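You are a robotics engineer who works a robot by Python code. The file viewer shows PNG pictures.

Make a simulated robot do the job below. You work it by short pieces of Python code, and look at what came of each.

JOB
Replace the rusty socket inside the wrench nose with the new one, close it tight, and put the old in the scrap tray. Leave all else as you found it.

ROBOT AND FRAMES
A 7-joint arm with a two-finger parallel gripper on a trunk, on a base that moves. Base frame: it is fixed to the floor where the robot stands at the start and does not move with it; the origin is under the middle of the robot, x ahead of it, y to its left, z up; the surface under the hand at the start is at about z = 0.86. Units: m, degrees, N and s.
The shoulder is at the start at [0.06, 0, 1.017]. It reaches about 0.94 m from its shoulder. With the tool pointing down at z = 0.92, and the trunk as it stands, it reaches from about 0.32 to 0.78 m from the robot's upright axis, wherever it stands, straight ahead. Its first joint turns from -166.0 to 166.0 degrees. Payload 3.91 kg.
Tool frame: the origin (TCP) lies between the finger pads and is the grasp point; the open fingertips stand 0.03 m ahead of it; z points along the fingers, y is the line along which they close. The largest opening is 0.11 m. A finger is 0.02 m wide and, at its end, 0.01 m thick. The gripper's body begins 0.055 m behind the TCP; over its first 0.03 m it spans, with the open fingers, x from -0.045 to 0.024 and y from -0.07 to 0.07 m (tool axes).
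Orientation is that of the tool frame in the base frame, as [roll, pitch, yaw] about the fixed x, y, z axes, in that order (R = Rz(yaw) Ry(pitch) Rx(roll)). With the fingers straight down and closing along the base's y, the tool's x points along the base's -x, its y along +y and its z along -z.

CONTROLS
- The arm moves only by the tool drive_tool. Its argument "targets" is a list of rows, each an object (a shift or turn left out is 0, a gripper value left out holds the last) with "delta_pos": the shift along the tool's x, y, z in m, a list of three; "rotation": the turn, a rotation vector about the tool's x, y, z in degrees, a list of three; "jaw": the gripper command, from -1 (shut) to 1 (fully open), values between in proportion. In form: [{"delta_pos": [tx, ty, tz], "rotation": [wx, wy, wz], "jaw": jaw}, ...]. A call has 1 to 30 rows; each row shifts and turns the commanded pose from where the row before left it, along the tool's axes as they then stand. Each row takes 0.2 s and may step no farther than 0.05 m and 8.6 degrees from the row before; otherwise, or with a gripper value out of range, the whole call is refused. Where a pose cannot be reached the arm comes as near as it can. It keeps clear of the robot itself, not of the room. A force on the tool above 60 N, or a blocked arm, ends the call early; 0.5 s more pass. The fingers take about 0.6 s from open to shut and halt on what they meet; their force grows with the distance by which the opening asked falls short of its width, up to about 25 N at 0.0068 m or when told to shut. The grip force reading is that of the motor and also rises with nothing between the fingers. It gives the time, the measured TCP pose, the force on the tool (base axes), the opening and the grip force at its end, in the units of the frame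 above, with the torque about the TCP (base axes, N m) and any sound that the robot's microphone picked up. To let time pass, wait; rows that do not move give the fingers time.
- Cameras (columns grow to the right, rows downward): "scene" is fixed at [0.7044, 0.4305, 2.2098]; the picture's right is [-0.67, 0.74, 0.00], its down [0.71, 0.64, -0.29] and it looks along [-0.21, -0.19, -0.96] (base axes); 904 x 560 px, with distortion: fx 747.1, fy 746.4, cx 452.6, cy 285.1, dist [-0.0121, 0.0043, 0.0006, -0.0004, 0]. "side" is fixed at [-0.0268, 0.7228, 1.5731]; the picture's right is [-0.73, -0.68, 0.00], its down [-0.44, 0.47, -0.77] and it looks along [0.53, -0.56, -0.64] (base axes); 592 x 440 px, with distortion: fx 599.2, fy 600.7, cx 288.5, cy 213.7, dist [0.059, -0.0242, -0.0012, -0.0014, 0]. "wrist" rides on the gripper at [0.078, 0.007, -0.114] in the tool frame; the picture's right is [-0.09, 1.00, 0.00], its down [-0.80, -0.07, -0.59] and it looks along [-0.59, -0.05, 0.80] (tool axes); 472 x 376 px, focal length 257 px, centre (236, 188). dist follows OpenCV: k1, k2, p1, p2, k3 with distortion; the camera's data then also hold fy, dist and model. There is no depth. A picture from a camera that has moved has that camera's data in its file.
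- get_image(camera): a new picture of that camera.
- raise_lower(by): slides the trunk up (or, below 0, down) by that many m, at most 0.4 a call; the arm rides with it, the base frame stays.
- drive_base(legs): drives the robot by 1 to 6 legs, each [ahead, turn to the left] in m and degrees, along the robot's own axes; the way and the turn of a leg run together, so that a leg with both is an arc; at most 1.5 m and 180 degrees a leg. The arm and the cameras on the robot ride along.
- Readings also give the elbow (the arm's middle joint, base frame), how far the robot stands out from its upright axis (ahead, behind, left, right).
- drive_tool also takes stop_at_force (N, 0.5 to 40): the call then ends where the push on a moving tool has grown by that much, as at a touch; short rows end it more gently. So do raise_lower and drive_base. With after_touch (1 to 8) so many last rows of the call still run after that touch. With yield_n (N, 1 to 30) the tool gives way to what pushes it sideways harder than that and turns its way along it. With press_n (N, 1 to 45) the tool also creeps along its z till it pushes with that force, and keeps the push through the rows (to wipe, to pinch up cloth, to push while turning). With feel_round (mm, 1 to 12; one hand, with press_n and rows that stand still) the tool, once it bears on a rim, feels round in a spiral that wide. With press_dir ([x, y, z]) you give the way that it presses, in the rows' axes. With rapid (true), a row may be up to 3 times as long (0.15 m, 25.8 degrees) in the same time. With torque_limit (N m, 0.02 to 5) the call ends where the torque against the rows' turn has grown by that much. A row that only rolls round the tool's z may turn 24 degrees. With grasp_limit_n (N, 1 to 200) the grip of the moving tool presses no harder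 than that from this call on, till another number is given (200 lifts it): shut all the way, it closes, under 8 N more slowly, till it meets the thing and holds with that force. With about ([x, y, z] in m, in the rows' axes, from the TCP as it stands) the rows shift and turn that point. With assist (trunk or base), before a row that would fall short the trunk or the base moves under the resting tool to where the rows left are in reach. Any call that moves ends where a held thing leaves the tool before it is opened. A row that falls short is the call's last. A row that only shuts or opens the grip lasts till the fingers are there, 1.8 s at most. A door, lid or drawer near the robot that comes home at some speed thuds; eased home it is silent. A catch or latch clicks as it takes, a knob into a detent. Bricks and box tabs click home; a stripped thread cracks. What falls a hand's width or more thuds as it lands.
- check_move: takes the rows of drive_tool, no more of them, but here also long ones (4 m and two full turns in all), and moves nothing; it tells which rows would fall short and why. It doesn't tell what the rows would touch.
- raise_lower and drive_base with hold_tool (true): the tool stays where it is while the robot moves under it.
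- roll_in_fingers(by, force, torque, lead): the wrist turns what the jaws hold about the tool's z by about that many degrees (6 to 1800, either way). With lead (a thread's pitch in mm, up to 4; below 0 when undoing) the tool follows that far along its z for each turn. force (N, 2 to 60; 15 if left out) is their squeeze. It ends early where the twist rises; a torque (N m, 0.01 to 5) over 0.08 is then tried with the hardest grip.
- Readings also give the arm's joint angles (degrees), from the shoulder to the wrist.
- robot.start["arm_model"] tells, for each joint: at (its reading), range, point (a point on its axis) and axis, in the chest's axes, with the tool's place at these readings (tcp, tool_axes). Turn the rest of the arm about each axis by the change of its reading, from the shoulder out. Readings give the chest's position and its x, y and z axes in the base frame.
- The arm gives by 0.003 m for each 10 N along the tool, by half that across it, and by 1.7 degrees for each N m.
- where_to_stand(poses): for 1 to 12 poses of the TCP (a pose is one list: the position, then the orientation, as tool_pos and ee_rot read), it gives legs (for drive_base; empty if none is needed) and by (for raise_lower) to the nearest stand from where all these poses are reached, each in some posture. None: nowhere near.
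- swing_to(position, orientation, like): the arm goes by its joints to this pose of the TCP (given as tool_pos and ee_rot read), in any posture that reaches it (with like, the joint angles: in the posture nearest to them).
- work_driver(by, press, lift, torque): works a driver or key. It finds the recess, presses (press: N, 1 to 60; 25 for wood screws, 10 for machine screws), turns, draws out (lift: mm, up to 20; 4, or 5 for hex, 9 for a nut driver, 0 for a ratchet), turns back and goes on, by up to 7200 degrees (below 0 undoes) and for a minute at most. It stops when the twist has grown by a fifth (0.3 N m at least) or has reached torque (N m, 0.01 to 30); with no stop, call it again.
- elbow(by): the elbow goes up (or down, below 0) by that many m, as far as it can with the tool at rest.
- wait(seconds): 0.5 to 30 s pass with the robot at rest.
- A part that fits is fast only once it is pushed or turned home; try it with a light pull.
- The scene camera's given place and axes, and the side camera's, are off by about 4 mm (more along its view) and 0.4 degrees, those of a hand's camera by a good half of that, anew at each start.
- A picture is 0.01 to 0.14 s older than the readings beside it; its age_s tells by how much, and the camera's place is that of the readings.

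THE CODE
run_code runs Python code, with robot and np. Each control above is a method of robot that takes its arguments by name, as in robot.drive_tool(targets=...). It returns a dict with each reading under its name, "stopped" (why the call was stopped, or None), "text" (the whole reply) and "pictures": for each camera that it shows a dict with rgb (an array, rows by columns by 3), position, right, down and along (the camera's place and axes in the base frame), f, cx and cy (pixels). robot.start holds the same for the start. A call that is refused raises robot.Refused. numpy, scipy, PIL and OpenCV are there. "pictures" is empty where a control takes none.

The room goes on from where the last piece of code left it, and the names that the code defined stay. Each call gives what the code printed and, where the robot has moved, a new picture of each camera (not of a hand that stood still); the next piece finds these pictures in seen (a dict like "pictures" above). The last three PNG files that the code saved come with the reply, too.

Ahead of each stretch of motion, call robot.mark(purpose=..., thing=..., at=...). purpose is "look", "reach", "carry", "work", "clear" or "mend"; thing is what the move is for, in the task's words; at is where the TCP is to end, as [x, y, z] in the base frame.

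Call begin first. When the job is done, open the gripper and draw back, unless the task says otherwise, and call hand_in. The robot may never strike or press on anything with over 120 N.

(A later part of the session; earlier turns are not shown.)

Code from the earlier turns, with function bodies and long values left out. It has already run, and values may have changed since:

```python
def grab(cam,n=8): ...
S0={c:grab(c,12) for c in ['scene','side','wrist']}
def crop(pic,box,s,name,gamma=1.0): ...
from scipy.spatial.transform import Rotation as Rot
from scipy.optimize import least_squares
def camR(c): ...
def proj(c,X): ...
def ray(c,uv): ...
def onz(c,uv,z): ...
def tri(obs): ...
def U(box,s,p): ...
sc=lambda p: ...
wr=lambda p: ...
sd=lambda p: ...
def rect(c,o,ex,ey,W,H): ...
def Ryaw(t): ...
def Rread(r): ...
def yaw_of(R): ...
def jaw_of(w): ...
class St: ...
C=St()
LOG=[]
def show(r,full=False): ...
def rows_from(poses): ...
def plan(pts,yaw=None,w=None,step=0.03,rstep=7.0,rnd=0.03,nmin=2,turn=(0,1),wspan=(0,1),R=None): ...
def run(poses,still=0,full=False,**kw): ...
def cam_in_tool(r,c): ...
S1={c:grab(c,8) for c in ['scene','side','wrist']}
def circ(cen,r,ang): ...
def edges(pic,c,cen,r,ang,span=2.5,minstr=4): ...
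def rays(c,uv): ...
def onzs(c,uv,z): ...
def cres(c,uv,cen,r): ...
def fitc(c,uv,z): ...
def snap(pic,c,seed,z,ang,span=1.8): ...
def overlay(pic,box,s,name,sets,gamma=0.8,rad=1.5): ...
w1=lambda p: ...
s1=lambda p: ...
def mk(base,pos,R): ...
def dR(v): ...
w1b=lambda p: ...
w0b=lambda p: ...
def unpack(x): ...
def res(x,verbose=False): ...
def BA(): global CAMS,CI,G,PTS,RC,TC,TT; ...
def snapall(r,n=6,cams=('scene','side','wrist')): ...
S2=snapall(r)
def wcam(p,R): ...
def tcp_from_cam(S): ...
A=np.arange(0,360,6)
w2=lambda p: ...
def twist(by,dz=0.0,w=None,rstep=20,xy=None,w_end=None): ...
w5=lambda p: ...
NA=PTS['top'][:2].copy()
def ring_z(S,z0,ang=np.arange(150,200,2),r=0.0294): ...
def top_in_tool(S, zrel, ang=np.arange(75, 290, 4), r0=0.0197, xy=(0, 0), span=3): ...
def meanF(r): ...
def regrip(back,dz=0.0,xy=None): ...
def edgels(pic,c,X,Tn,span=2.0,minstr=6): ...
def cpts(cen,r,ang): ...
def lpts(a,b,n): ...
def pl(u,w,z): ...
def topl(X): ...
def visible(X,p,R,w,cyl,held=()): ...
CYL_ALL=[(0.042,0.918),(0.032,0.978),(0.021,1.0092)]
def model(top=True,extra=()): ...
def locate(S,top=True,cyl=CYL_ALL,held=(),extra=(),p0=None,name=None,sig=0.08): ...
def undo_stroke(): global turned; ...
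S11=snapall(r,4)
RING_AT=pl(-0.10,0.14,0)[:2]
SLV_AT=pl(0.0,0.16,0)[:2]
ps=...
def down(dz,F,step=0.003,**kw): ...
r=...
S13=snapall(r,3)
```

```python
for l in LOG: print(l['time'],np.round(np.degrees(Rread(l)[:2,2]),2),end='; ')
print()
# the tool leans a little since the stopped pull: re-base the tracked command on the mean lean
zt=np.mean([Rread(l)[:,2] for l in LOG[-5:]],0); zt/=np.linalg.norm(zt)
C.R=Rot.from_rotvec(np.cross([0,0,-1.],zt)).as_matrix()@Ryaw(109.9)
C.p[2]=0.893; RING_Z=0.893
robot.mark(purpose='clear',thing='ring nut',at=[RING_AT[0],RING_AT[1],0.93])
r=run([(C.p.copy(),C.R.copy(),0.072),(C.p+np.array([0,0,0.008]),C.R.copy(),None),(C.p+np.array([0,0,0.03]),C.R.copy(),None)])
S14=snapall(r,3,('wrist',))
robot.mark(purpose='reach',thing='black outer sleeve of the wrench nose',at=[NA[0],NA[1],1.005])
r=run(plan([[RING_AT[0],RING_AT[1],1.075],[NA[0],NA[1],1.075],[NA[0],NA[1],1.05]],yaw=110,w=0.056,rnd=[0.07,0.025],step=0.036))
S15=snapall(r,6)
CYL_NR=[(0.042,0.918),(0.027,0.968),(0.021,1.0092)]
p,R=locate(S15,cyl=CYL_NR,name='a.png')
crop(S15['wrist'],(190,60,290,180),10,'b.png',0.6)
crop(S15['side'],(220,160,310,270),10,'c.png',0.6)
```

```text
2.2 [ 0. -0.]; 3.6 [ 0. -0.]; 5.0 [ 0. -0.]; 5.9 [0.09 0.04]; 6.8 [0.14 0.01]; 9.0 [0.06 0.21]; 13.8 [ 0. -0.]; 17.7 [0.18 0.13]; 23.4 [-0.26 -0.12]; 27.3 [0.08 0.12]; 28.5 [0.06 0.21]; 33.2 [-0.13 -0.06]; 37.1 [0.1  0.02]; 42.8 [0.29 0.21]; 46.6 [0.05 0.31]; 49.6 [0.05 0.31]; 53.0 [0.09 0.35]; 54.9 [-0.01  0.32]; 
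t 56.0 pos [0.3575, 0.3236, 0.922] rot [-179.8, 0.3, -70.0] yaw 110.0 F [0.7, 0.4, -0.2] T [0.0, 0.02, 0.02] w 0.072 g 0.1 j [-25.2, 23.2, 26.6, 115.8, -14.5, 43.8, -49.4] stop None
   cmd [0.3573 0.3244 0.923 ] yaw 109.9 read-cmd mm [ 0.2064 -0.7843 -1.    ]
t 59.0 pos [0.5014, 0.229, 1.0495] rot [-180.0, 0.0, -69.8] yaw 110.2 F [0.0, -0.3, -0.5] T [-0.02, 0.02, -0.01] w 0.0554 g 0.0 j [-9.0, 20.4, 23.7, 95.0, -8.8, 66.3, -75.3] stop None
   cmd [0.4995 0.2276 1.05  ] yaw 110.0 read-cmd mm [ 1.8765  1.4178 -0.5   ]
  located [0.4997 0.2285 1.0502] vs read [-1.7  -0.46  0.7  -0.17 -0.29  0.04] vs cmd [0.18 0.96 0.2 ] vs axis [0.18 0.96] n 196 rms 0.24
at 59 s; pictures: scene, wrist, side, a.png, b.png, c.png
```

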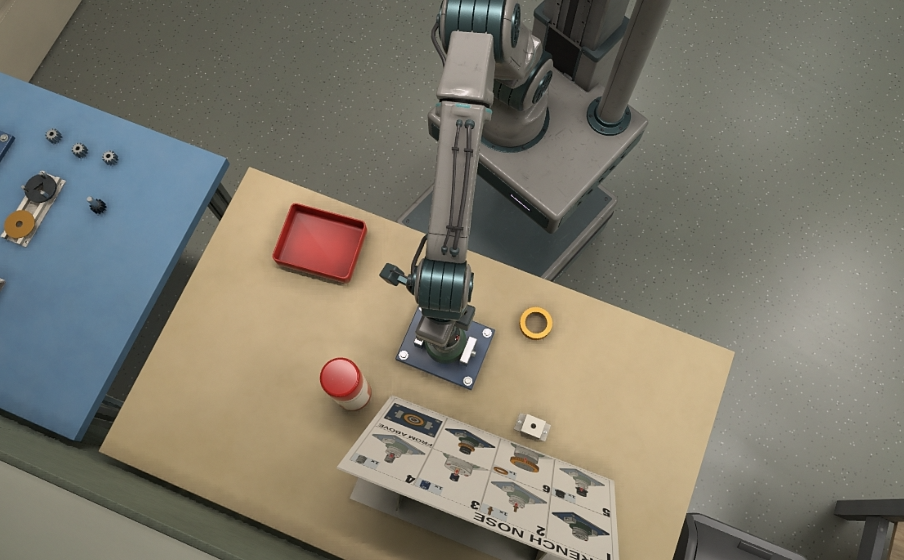

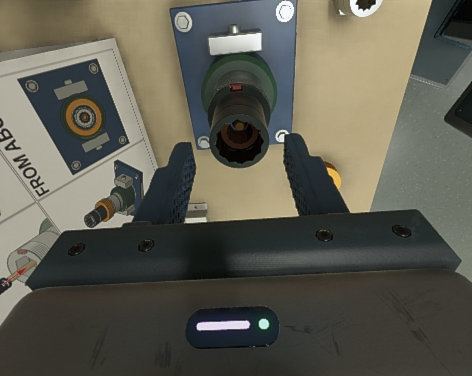

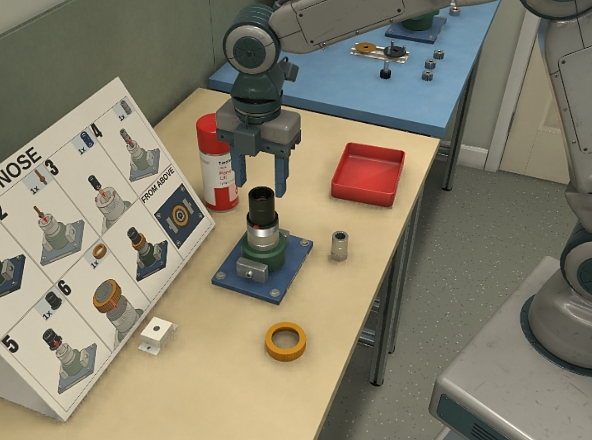

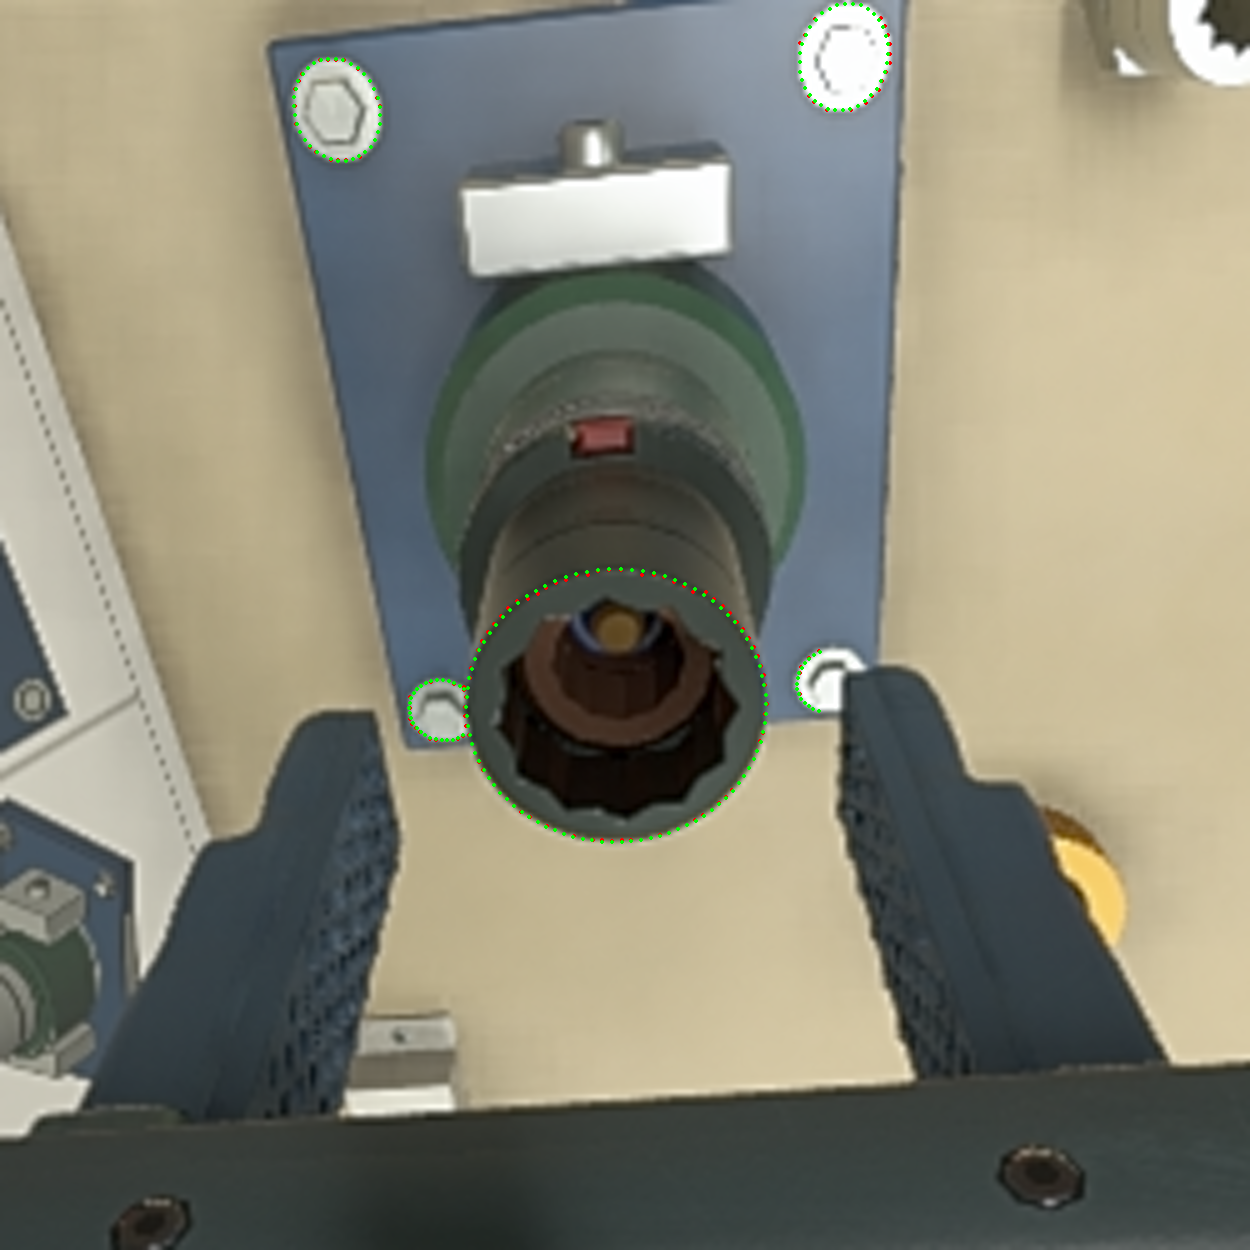

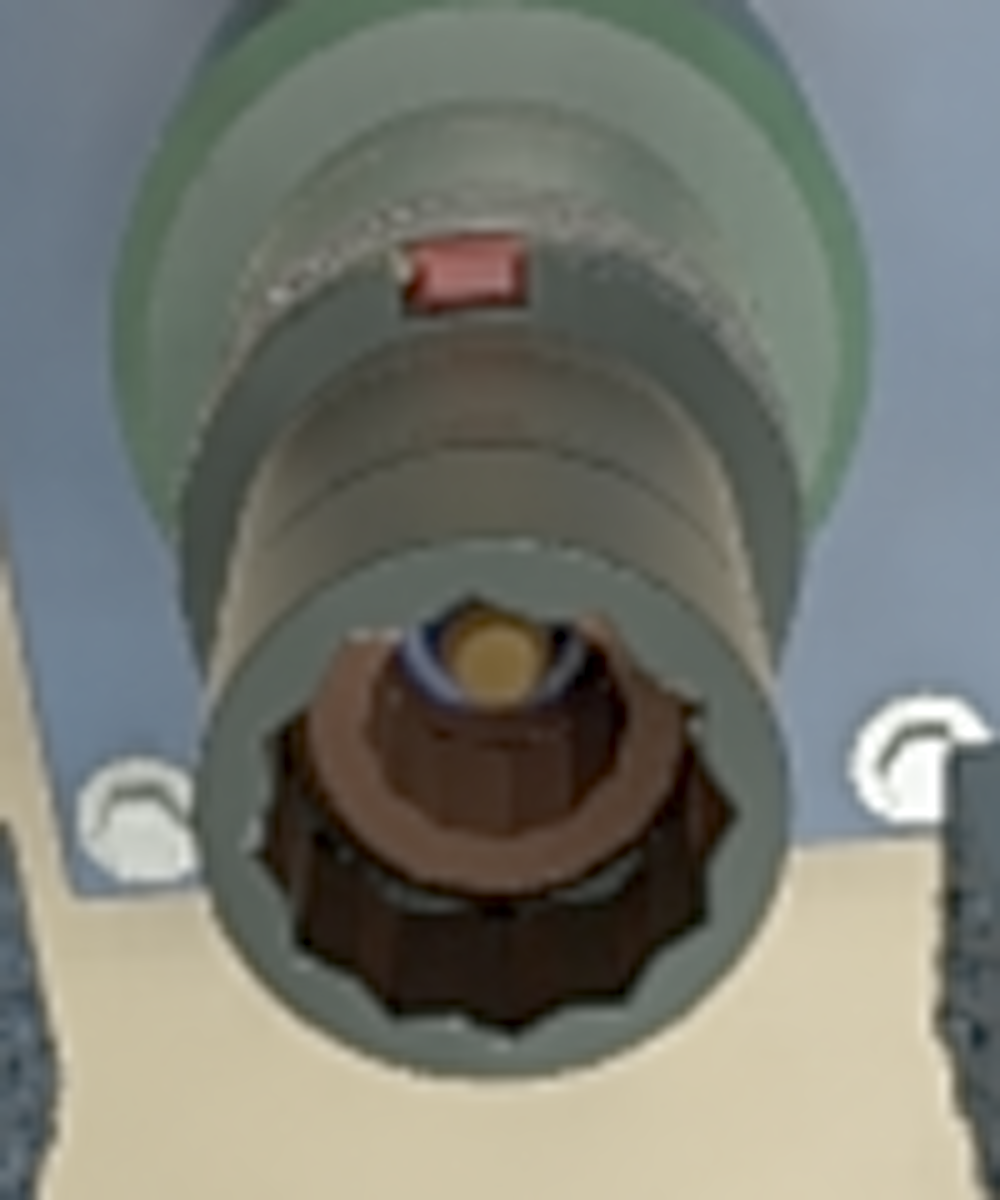

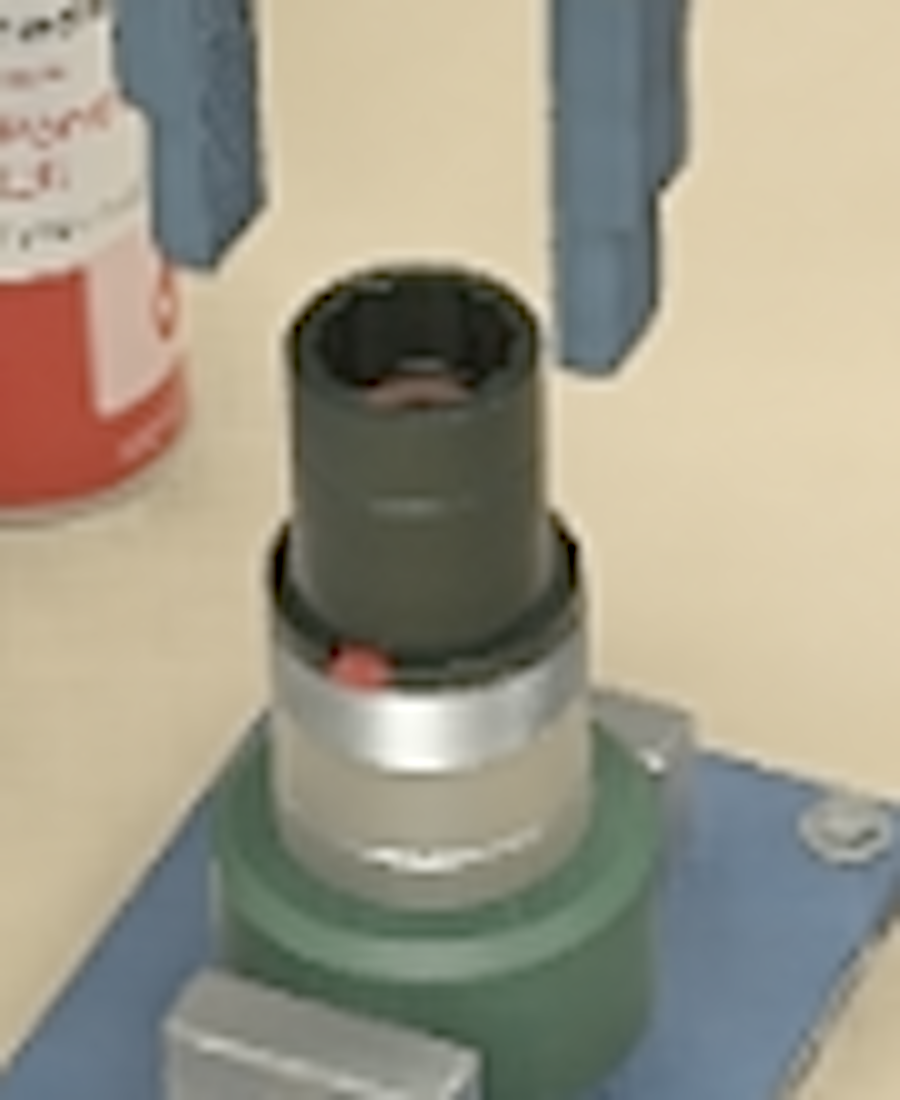

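```python
def fit_axis_circle(views,z0,r0,angs,span=1.5):
    x=np.array([z0,r0])*1000
    for it in range(3):
        es=[edges(pic,c,(NA[0],NA[1],x[0]/1000),x[1]/1000,a,span if it==0 else 1.0,3) for (pic,c),a in zip(views,angs)]
        s=least_squares(lambda x:np.concatenate([cres(c,e,(NA[0],NA[1],x[0]/1000),x[1]/1000) for (pic,c),e in zip(views,es)]),x,loss='soft_l1',f_scale=0.2); x=s.x
    return x,np.std(s.fun),es
def seed_axis(obs,x0=(915,38)):
    return least_squares(lambda x:np.concatenate([cres(c,np.array(e),(NA[0],NA[1],x[0]/1000),x[1]/1000) for c,e in obs]),x0).x
go=seed_axis([(CAMS['w1'],[w1((610,92)),w1((384,320)),w1((833,290))]),(CAMS['side'],[sd((505,668))])])
gi=seed_axis([(CAMS['w1'],[w1((610,129)),w1((405,320))]),(CAMS['side'],[sd((505,636))])])
print(go,gi)
V=[(S0['wrist'],CAMS['w0']),(S1['wrist'],CAMS['w1']),(S2['wrist'],CAMS['w2']),(S0['side'],CAMS['side'])]
AN=[np.arange(160,280,3),np.arange(140,262,3),np.arange(150,252,3),np.arange(90,180,3)]
GO=fit_axis_circle(V,go[0]/1000,go[1]/1000,AN); GI=fit_axis_circle(V,gi[0]/1000,gi[1]/1000,AN); print(GO[:2],GI[:2])
def green(yaw):
    return [cpts((NA[0],NA[1],g[0][0]/1000),g[0][1]/1000,np.arange(yaw+100,yaw+261,3)) for g in(GO,GI)]
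CYL_NR=[(0.042,0.910),(0.027,0.968),(0.021,1.0092)]
locate(S1,top=False,cyl=[(0.042,0.910)]+CYL_ALL[1:],extra=green(20),sig=0.15)
locate(S2,top=False,cyl=[(0.042,0.910)]+CYL_ALL[1:],extra=green(20),sig=0.15)
p,R=locate(S15,top=False,cyl=CYL_NR,extra=green(110),name='a.png',sig=0.15)
c=wcam(p,R); e,pp,sg=snap(S15['wrist'],c,proj(c,circ(*CI['top'],A)),1.0092,A); print('sleeve top',(pp[:2]-NA)*1000,pp[2])
w15=lambda q:U((190,60),10,q)
for z in(0.99,0.993,0.996,0.999):
    e,pp,sg=snap(S15['wrist'],c,[w15(q) for q in[(307,730),(688,730),(500,897),(345,650)]],z,np.arange(20,200,4)); print('rusty',z,(pp[:2]-NA)*1000,pp[2],sg)
```

```text
[908.8291  36.7326] [913.7593  32.6744]
(array([909.8741,  36.7158]), np.float64(0.17388632201104165)) (array([914.2753,  32.7615]), np.float64(0.20643862340332117))
  located [0.4989 0.2281 1.051 ] vs read [ 0.81 -0.01  0.3  -0.05  0.11 -0.02] vs cmd [-0.09  0.09 -1.  ] vs axis [-0.61  0.5 ] n 241 rms 0.19
  located [0.4998 0.2273 0.9838] vs read [ 0.45  0.74  0.25 -0.06  0.13 -0.04] vs cmd [ 0.15 -0.26 -0.25] vs axis [ 0.23 -0.24] n 168 rms 0.20
  located [0.5004 0.2289 1.0499] vs read [-1.   -0.14  0.41 -0.24 -0.06  0.06] vs cmd [ 0.88  1.28 -0.09] vs axis [0.88 1.28] n 205 rms 0.18
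sleeve top [0.5909 0.1032] 0.0196950690838455
rusty 0.99 [-0.1947  0.9427] 0.013538428044471394 0.13974225560828735
rusty 0.993 [ 0.1974 -0.3589] 0.013307773050244805 0.13548535280531138
rusty 0.996 [ 0.5952 -1.6488] 0.013081008774804944 0.1284803147801593
rusty 0.999 [ 0.9848 -2.9394] 0.012847861685975138 0.12615216578286423
at 59 s; pictures: a.png
```

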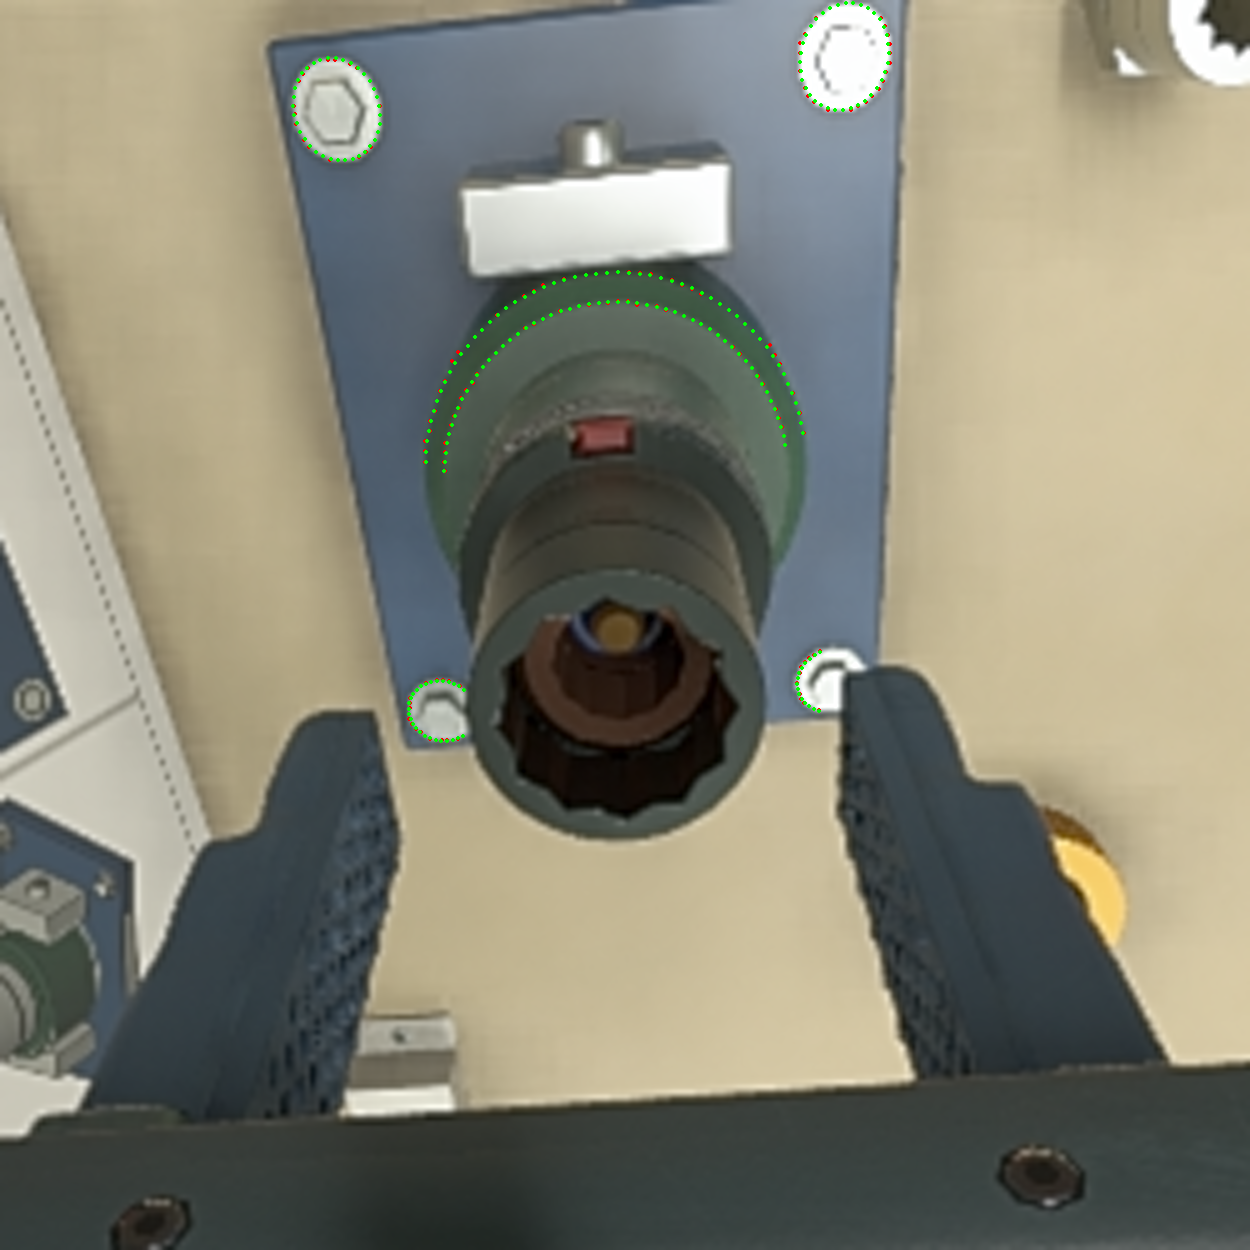

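```python
C.p=np.array([NA[0]+0.0005,NA[1]+0.0011,1.050])
robot.mark(purpose='reach',thing='black outer sleeve of the wrench nose',at=[NA[0],NA[1],1.003])
r=run(plan([[NA[0],NA[1],1.003]],w=0.05,step=0.018))
S16=snapall(r,4,('wrist',))
p,R=locate(S16,cyl=CYL_NR,extra=green(110),sig=0.15)
c=wcam(p,R); e,pp,sg=snap(S16['wrist'],c,proj(c,circ(*CI['top'],A)),1.0092,np.arange(0,360,4)); d=pp[:2]-p[:2]; print('sleeve - tcp',d*1000)
if np.linalg.norm(d)<0.002:
    q=C.p+np.r_[d,0]
    r=run([(q,C.R,0.044),(q,C.R,0.0)],still=2)
    S17=snapall(r,6)
    p17,R17=locate(S17,top=False,cyl=CYL_NR,extra=green(110),sig=0.15,name='a.png')
    crop(S17['wrist'],(180,70,300,220),8,'b.png',0.6)
```

```text
t 60.4 pos [0.4984, 0.2257, 1.003] rot [179.9, 0.0, -69.7] yaw 110.3 F [-1.1, -0.1, -0.6] T [-0.03, 0.02, 0.02] w 0.0495 g 0.1 j [-9.3, 22.8, 23.2, 99.7, -10.2, 59.5, -74.3] stop None
   cmd [0.4995 0.2276 1.003 ] yaw 110.0 read-cmd mm [-1.1235 -1.8822  0.    ]
  located [0.4984 0.227  1.003 ] vs read [ 0.02  1.27 -0.02 -0.12 -0.35 -0.11] vs cmd [-1.1  -0.61 -0.02] vs axis [-1.1  -0.61] n 242 rms 0.25
sleeve - tcp [1.173  0.5191]
t 61.5 pos [0.5, 0.2286, 1.0045] rot [-180.0, 0.1, -69.8] yaw 110.2 F [-1.2, -0.7, 0.8] T [0.06, -0.05, -0.02] w 0.0399 g 24.9 j [-9.3, 23.0, 23.1, 99.4, -10.2, 59.6, -74.2] stop None
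   mean force: [-0.69, 0.11, 0.34]
   cmd [0.5007 0.2281 1.003 ] yaw 110.0 read-cmd mm [-0.6965  0.4987  1.5   ]
  located [0.4999 0.2281 1.0026] vs read [-0.13 -0.51 -1.89 -0.42 -0.21  0.02] vs cmd [-0.83 -0.02 -0.39] vs axis [0.35 0.5 ] n 175 rms 0.18
at 62 s; pictures: scene, wrist, side, a.png, b.png
```

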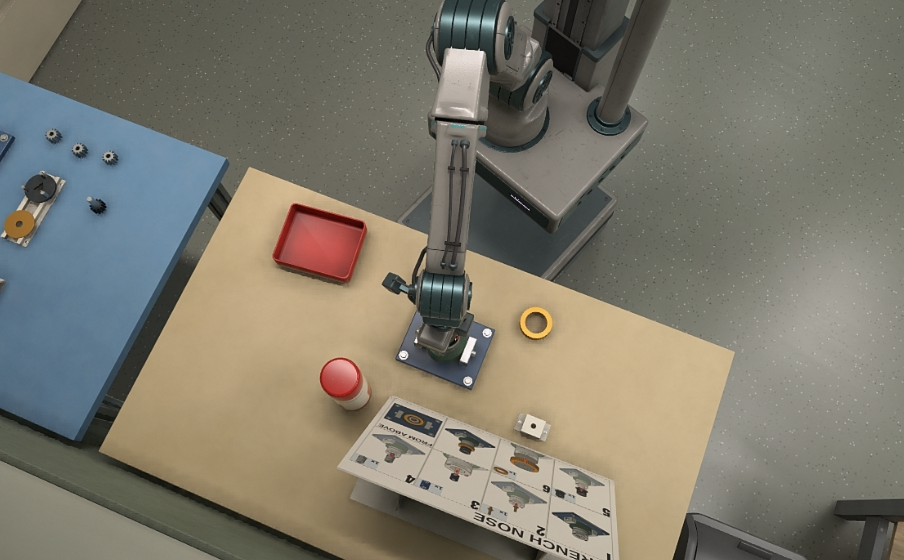

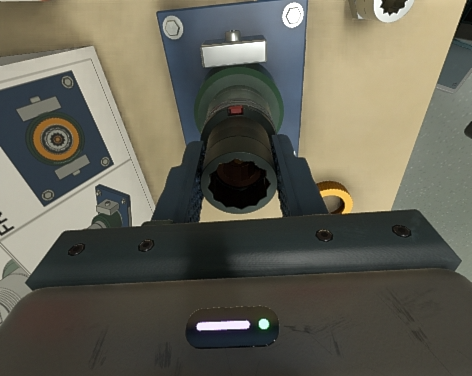

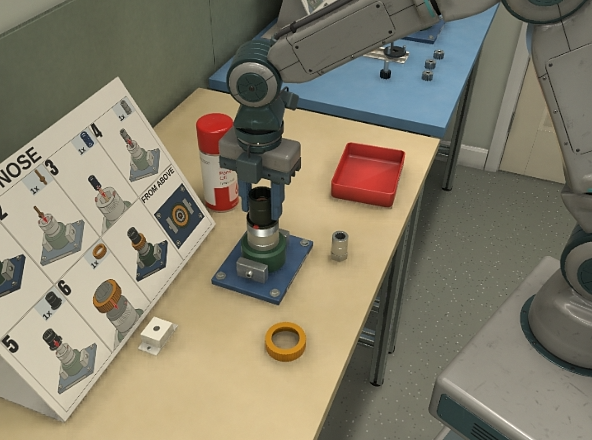

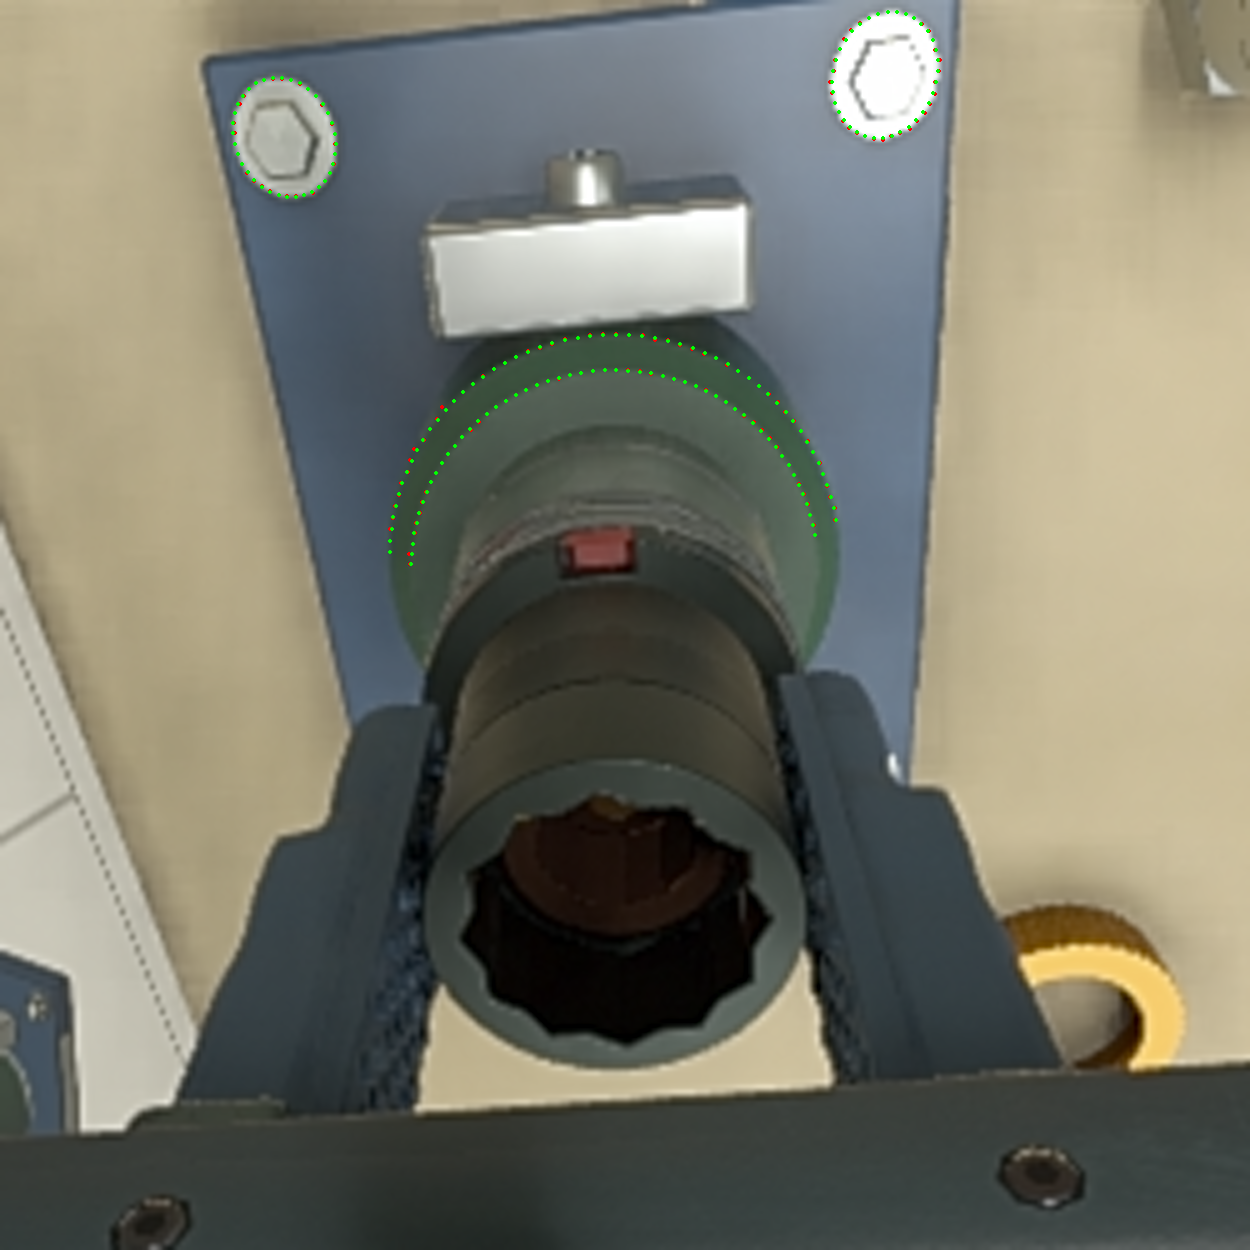

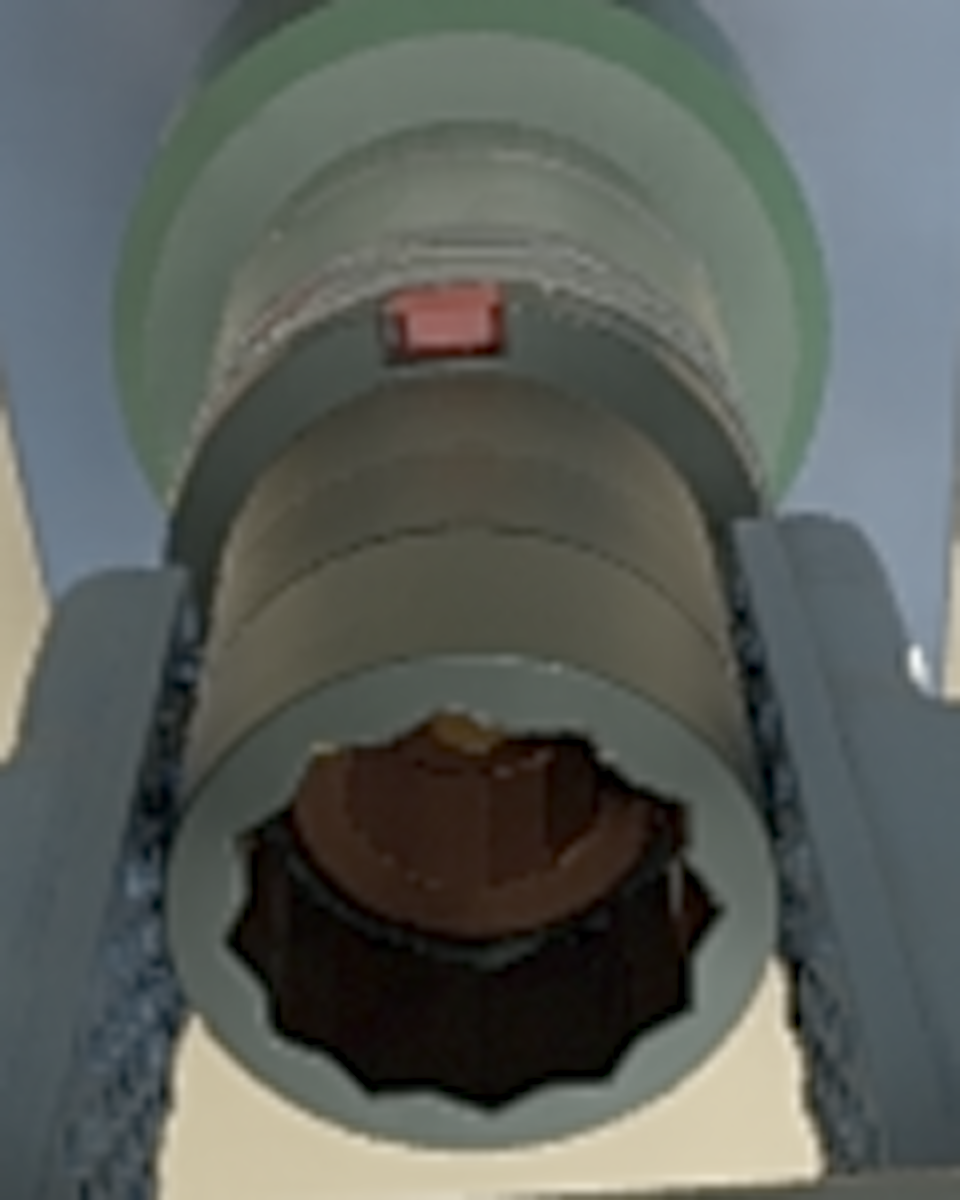

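```python
robot.mark(purpose='carry',thing='black outer sleeve (lift off and stand aside)',at=[SLV_AT[0],SLV_AT[1],0.903])
C.p=np.array([NA[0]+0.0002,NA[1]+0.0003,1.003])
ps=[(np.array([NA[0],NA[1]+0.0002,z]),C.R,None) for z in (1.006,1.014,1.028,1.044,1.058)]
r=run(ps,stop_at_force=10)
S18=snapall(r,6)
CYL_0=[(0.042,0.910),(0.027,0.966),(0.015,0.993)]
HELD_S=[(0.022,-0.008,0.045),(0.027,0.037,0.045)]
p18,R18=locate(S18,top=False,cyl=CYL_0,held=HELD_S,extra=green(110),sig=0.15,name='a.png')
crop(S18['side'],(220,130,310,270),9,'b.png',0.7)
```

```text
t 64.3 pos [0.4997, 0.2272, 1.0588] rot [179.9, 0.1, -69.7] yaw 110.3 F [0.1, 0.4, -2.0] T [0.0, 0.01, 0.0] w 0.0399 g 24.9 j [-8.7, 20.0, 23.9, 94.2, -8.5, 67.6, -75.6] stop None
   cmd [0.4995 0.2278 1.058 ] yaw 110.0 read-cmd mm [ 0.1765 -0.5822  0.8   ]
  located [0.5004 0.2285 1.058 ] vs read [ 0.65  1.28 -0.81 -0.29 -0.1  -0.02] vs cmd [ 0.83  0.69 -0.01] vs axis [0.83 0.89] n 166 rms 0.20
at 64 s; pictures: scene, wrist, side, a.png, b.png
```

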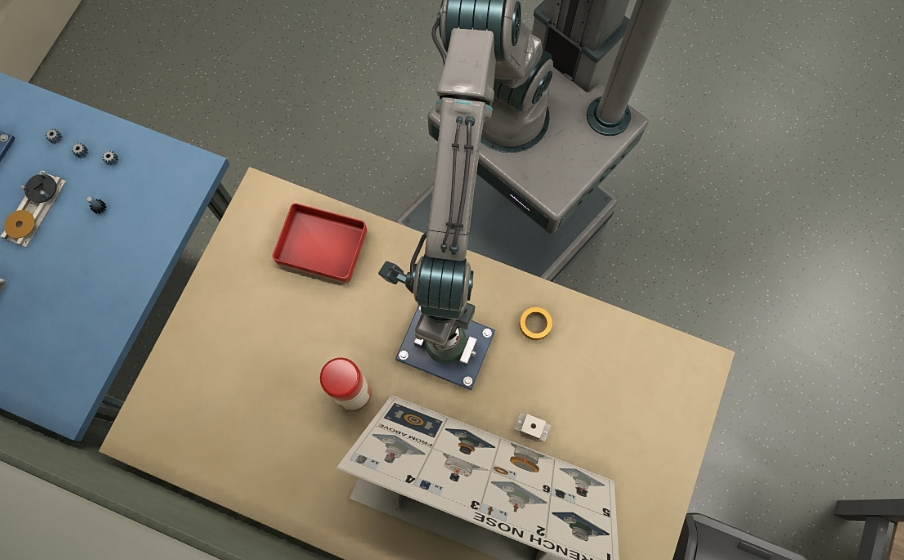

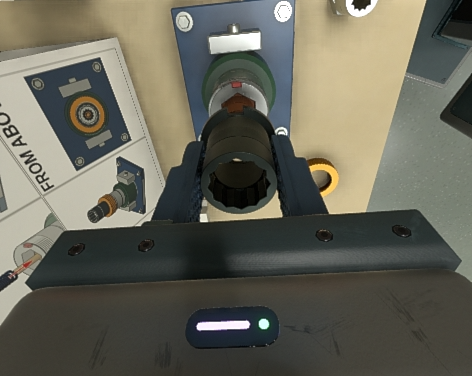

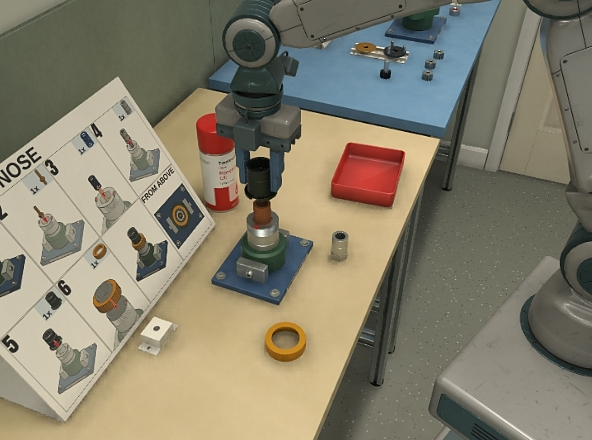

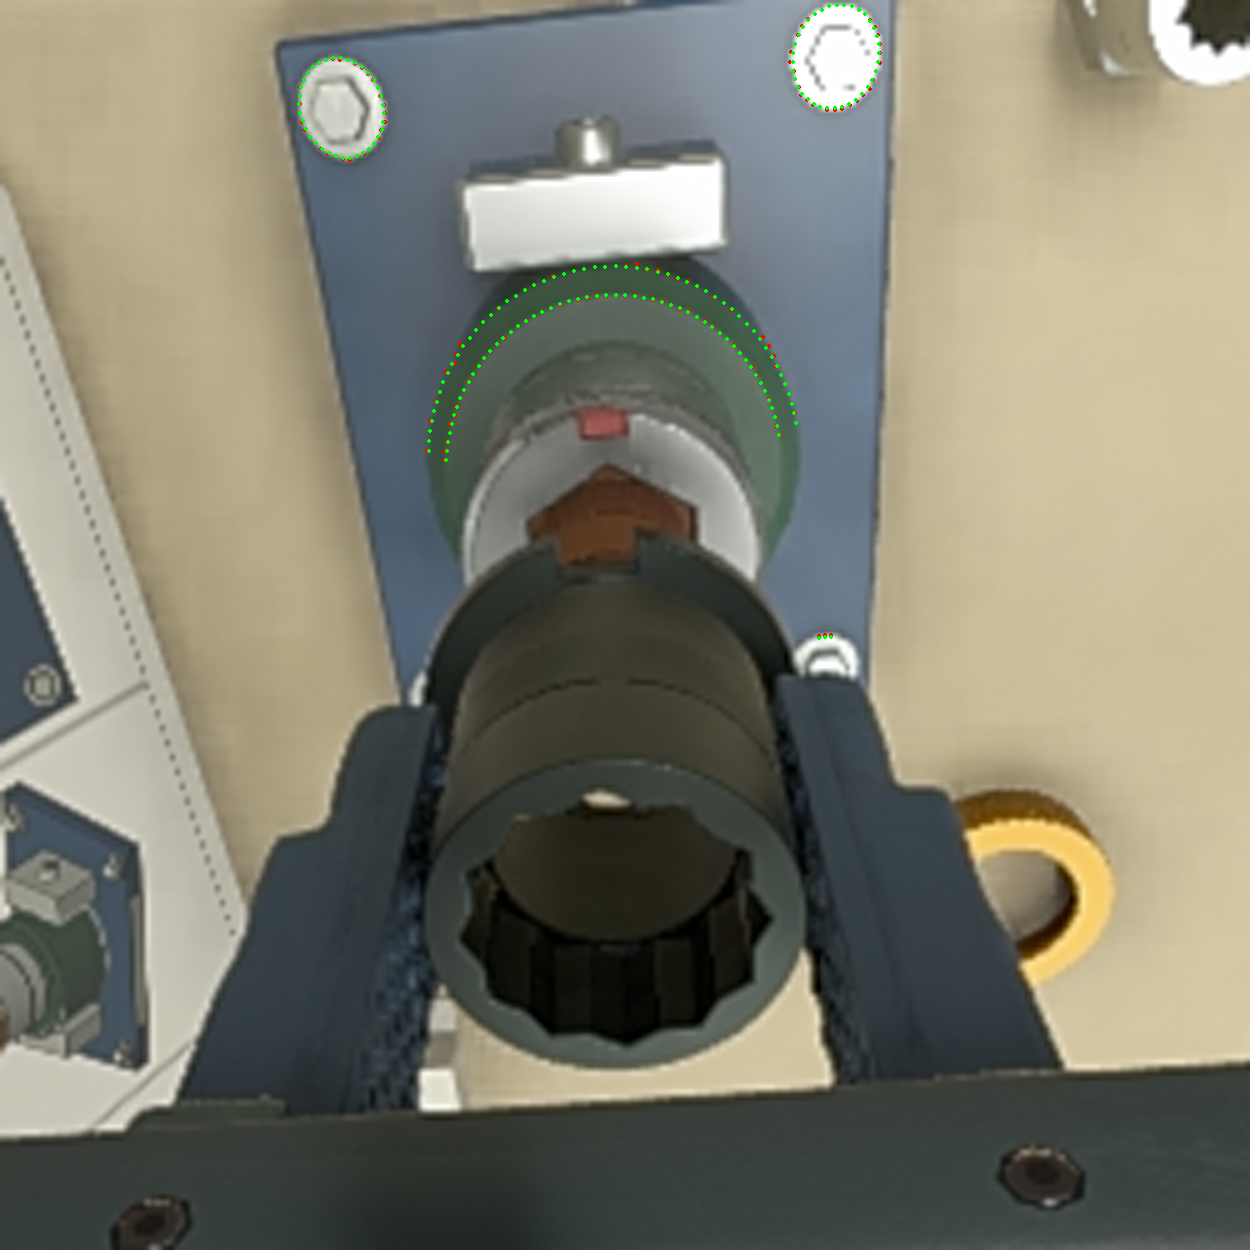

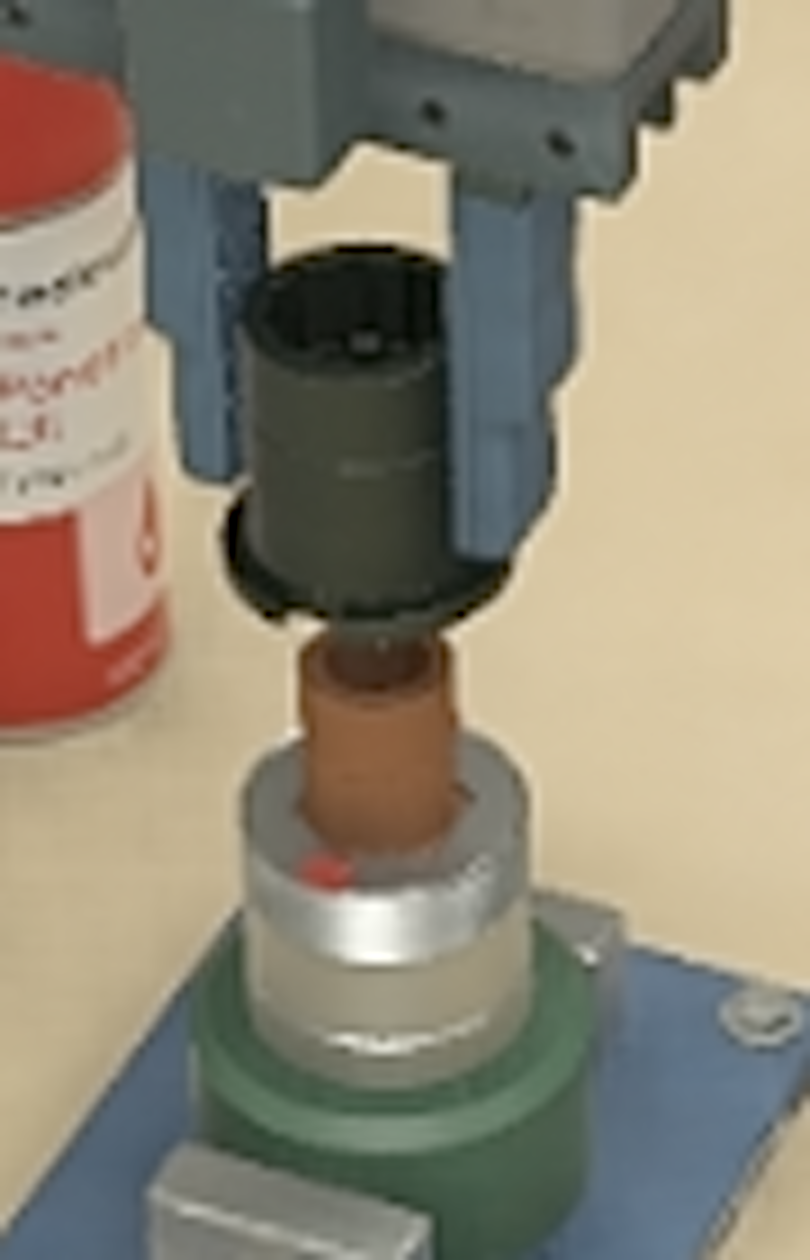

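```python
print('tilt',np.degrees(R17[:2,2]),np.degrees(R18[:2,2]),yaw_of(R17),yaw_of(R18))
ps=plan([[SLV_AT[0],SLV_AT[1],1.06],[SLV_AT[0],SLV_AT[1],0.909]],rnd=0.075,step=0.034)
r=run(ps)
if not r['stopped']: r=down(0.012,4,0.002)
S19=snapall(r,5)
crop(S19['wrist'],(180,70,300,220),8,'b.png',0.6)
crop(S19['scene'],(410,255,480,365),10,'a.png',0.7)
```

```text
tilt [ 0.1722 -0.3294] [-0.0262 -0.2346] 110.2186499697377 110.27938655511933
t 67.1 pos [0.4447, 0.3764, 0.908] rot [179.9, 0.1, -69.7] yaw 110.3 F [-0.6, -0.1, -2.2] T [-0.01, -0.02, 0.0] w 0.0399 g 24.8 j [-27.5, 36.3, 23.6, 95.6, -17.5, 51.7, -52.3] stop None
   cmd [0.4442 0.3777 0.909 ] yaw 110.0 read-cmd mm [ 0.4844 -1.3189 -1.    ]
time: 68.7
tool_pos: [0.4443, 0.3767, 0.9024]
ee_rot: [179.9, 0.1, -69.7]
contact_force: [0.6, -0.4, -3.0]
torque: [0.0, -0.02, -0.01]
gripper_width: 0.0399
grasp_force: 25.0
joint angles: [-27.6, 36.8, 23.4, 95.8, -17.8, 51.0, -52.1]
elbow: [0.2783, 0.1336, 1.2986]
joints allow a turn about the tool's z of: [280.0, -150.0]
trunk travel left (down, up): [-0.462, 0.148]
robot x, y, heading: [-0.0017, -0.0006, -0.2]
stands out: [0.506, 0.25, 0.435, 0.258]
chest position: [-0.0001, 0.0001, 1.017]
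chest axes: [[1.0, 0.0, -0.0002], [0.0, 1.0, -0.0003], [0.0002, 0.0003, 1.0]]
stopped in row 6: the force on the tool changed by as much as was asked; the commanded pose now lies on the row's line, as far along as the tool got
   cmd [0.4442 0.3777 0.897 ] yaw 110.0 read-cmd mm [ 0.0844 -1.0189  5.4   ]
at 69 s; pictures: scene, wrist, side, b.png, a.png
```

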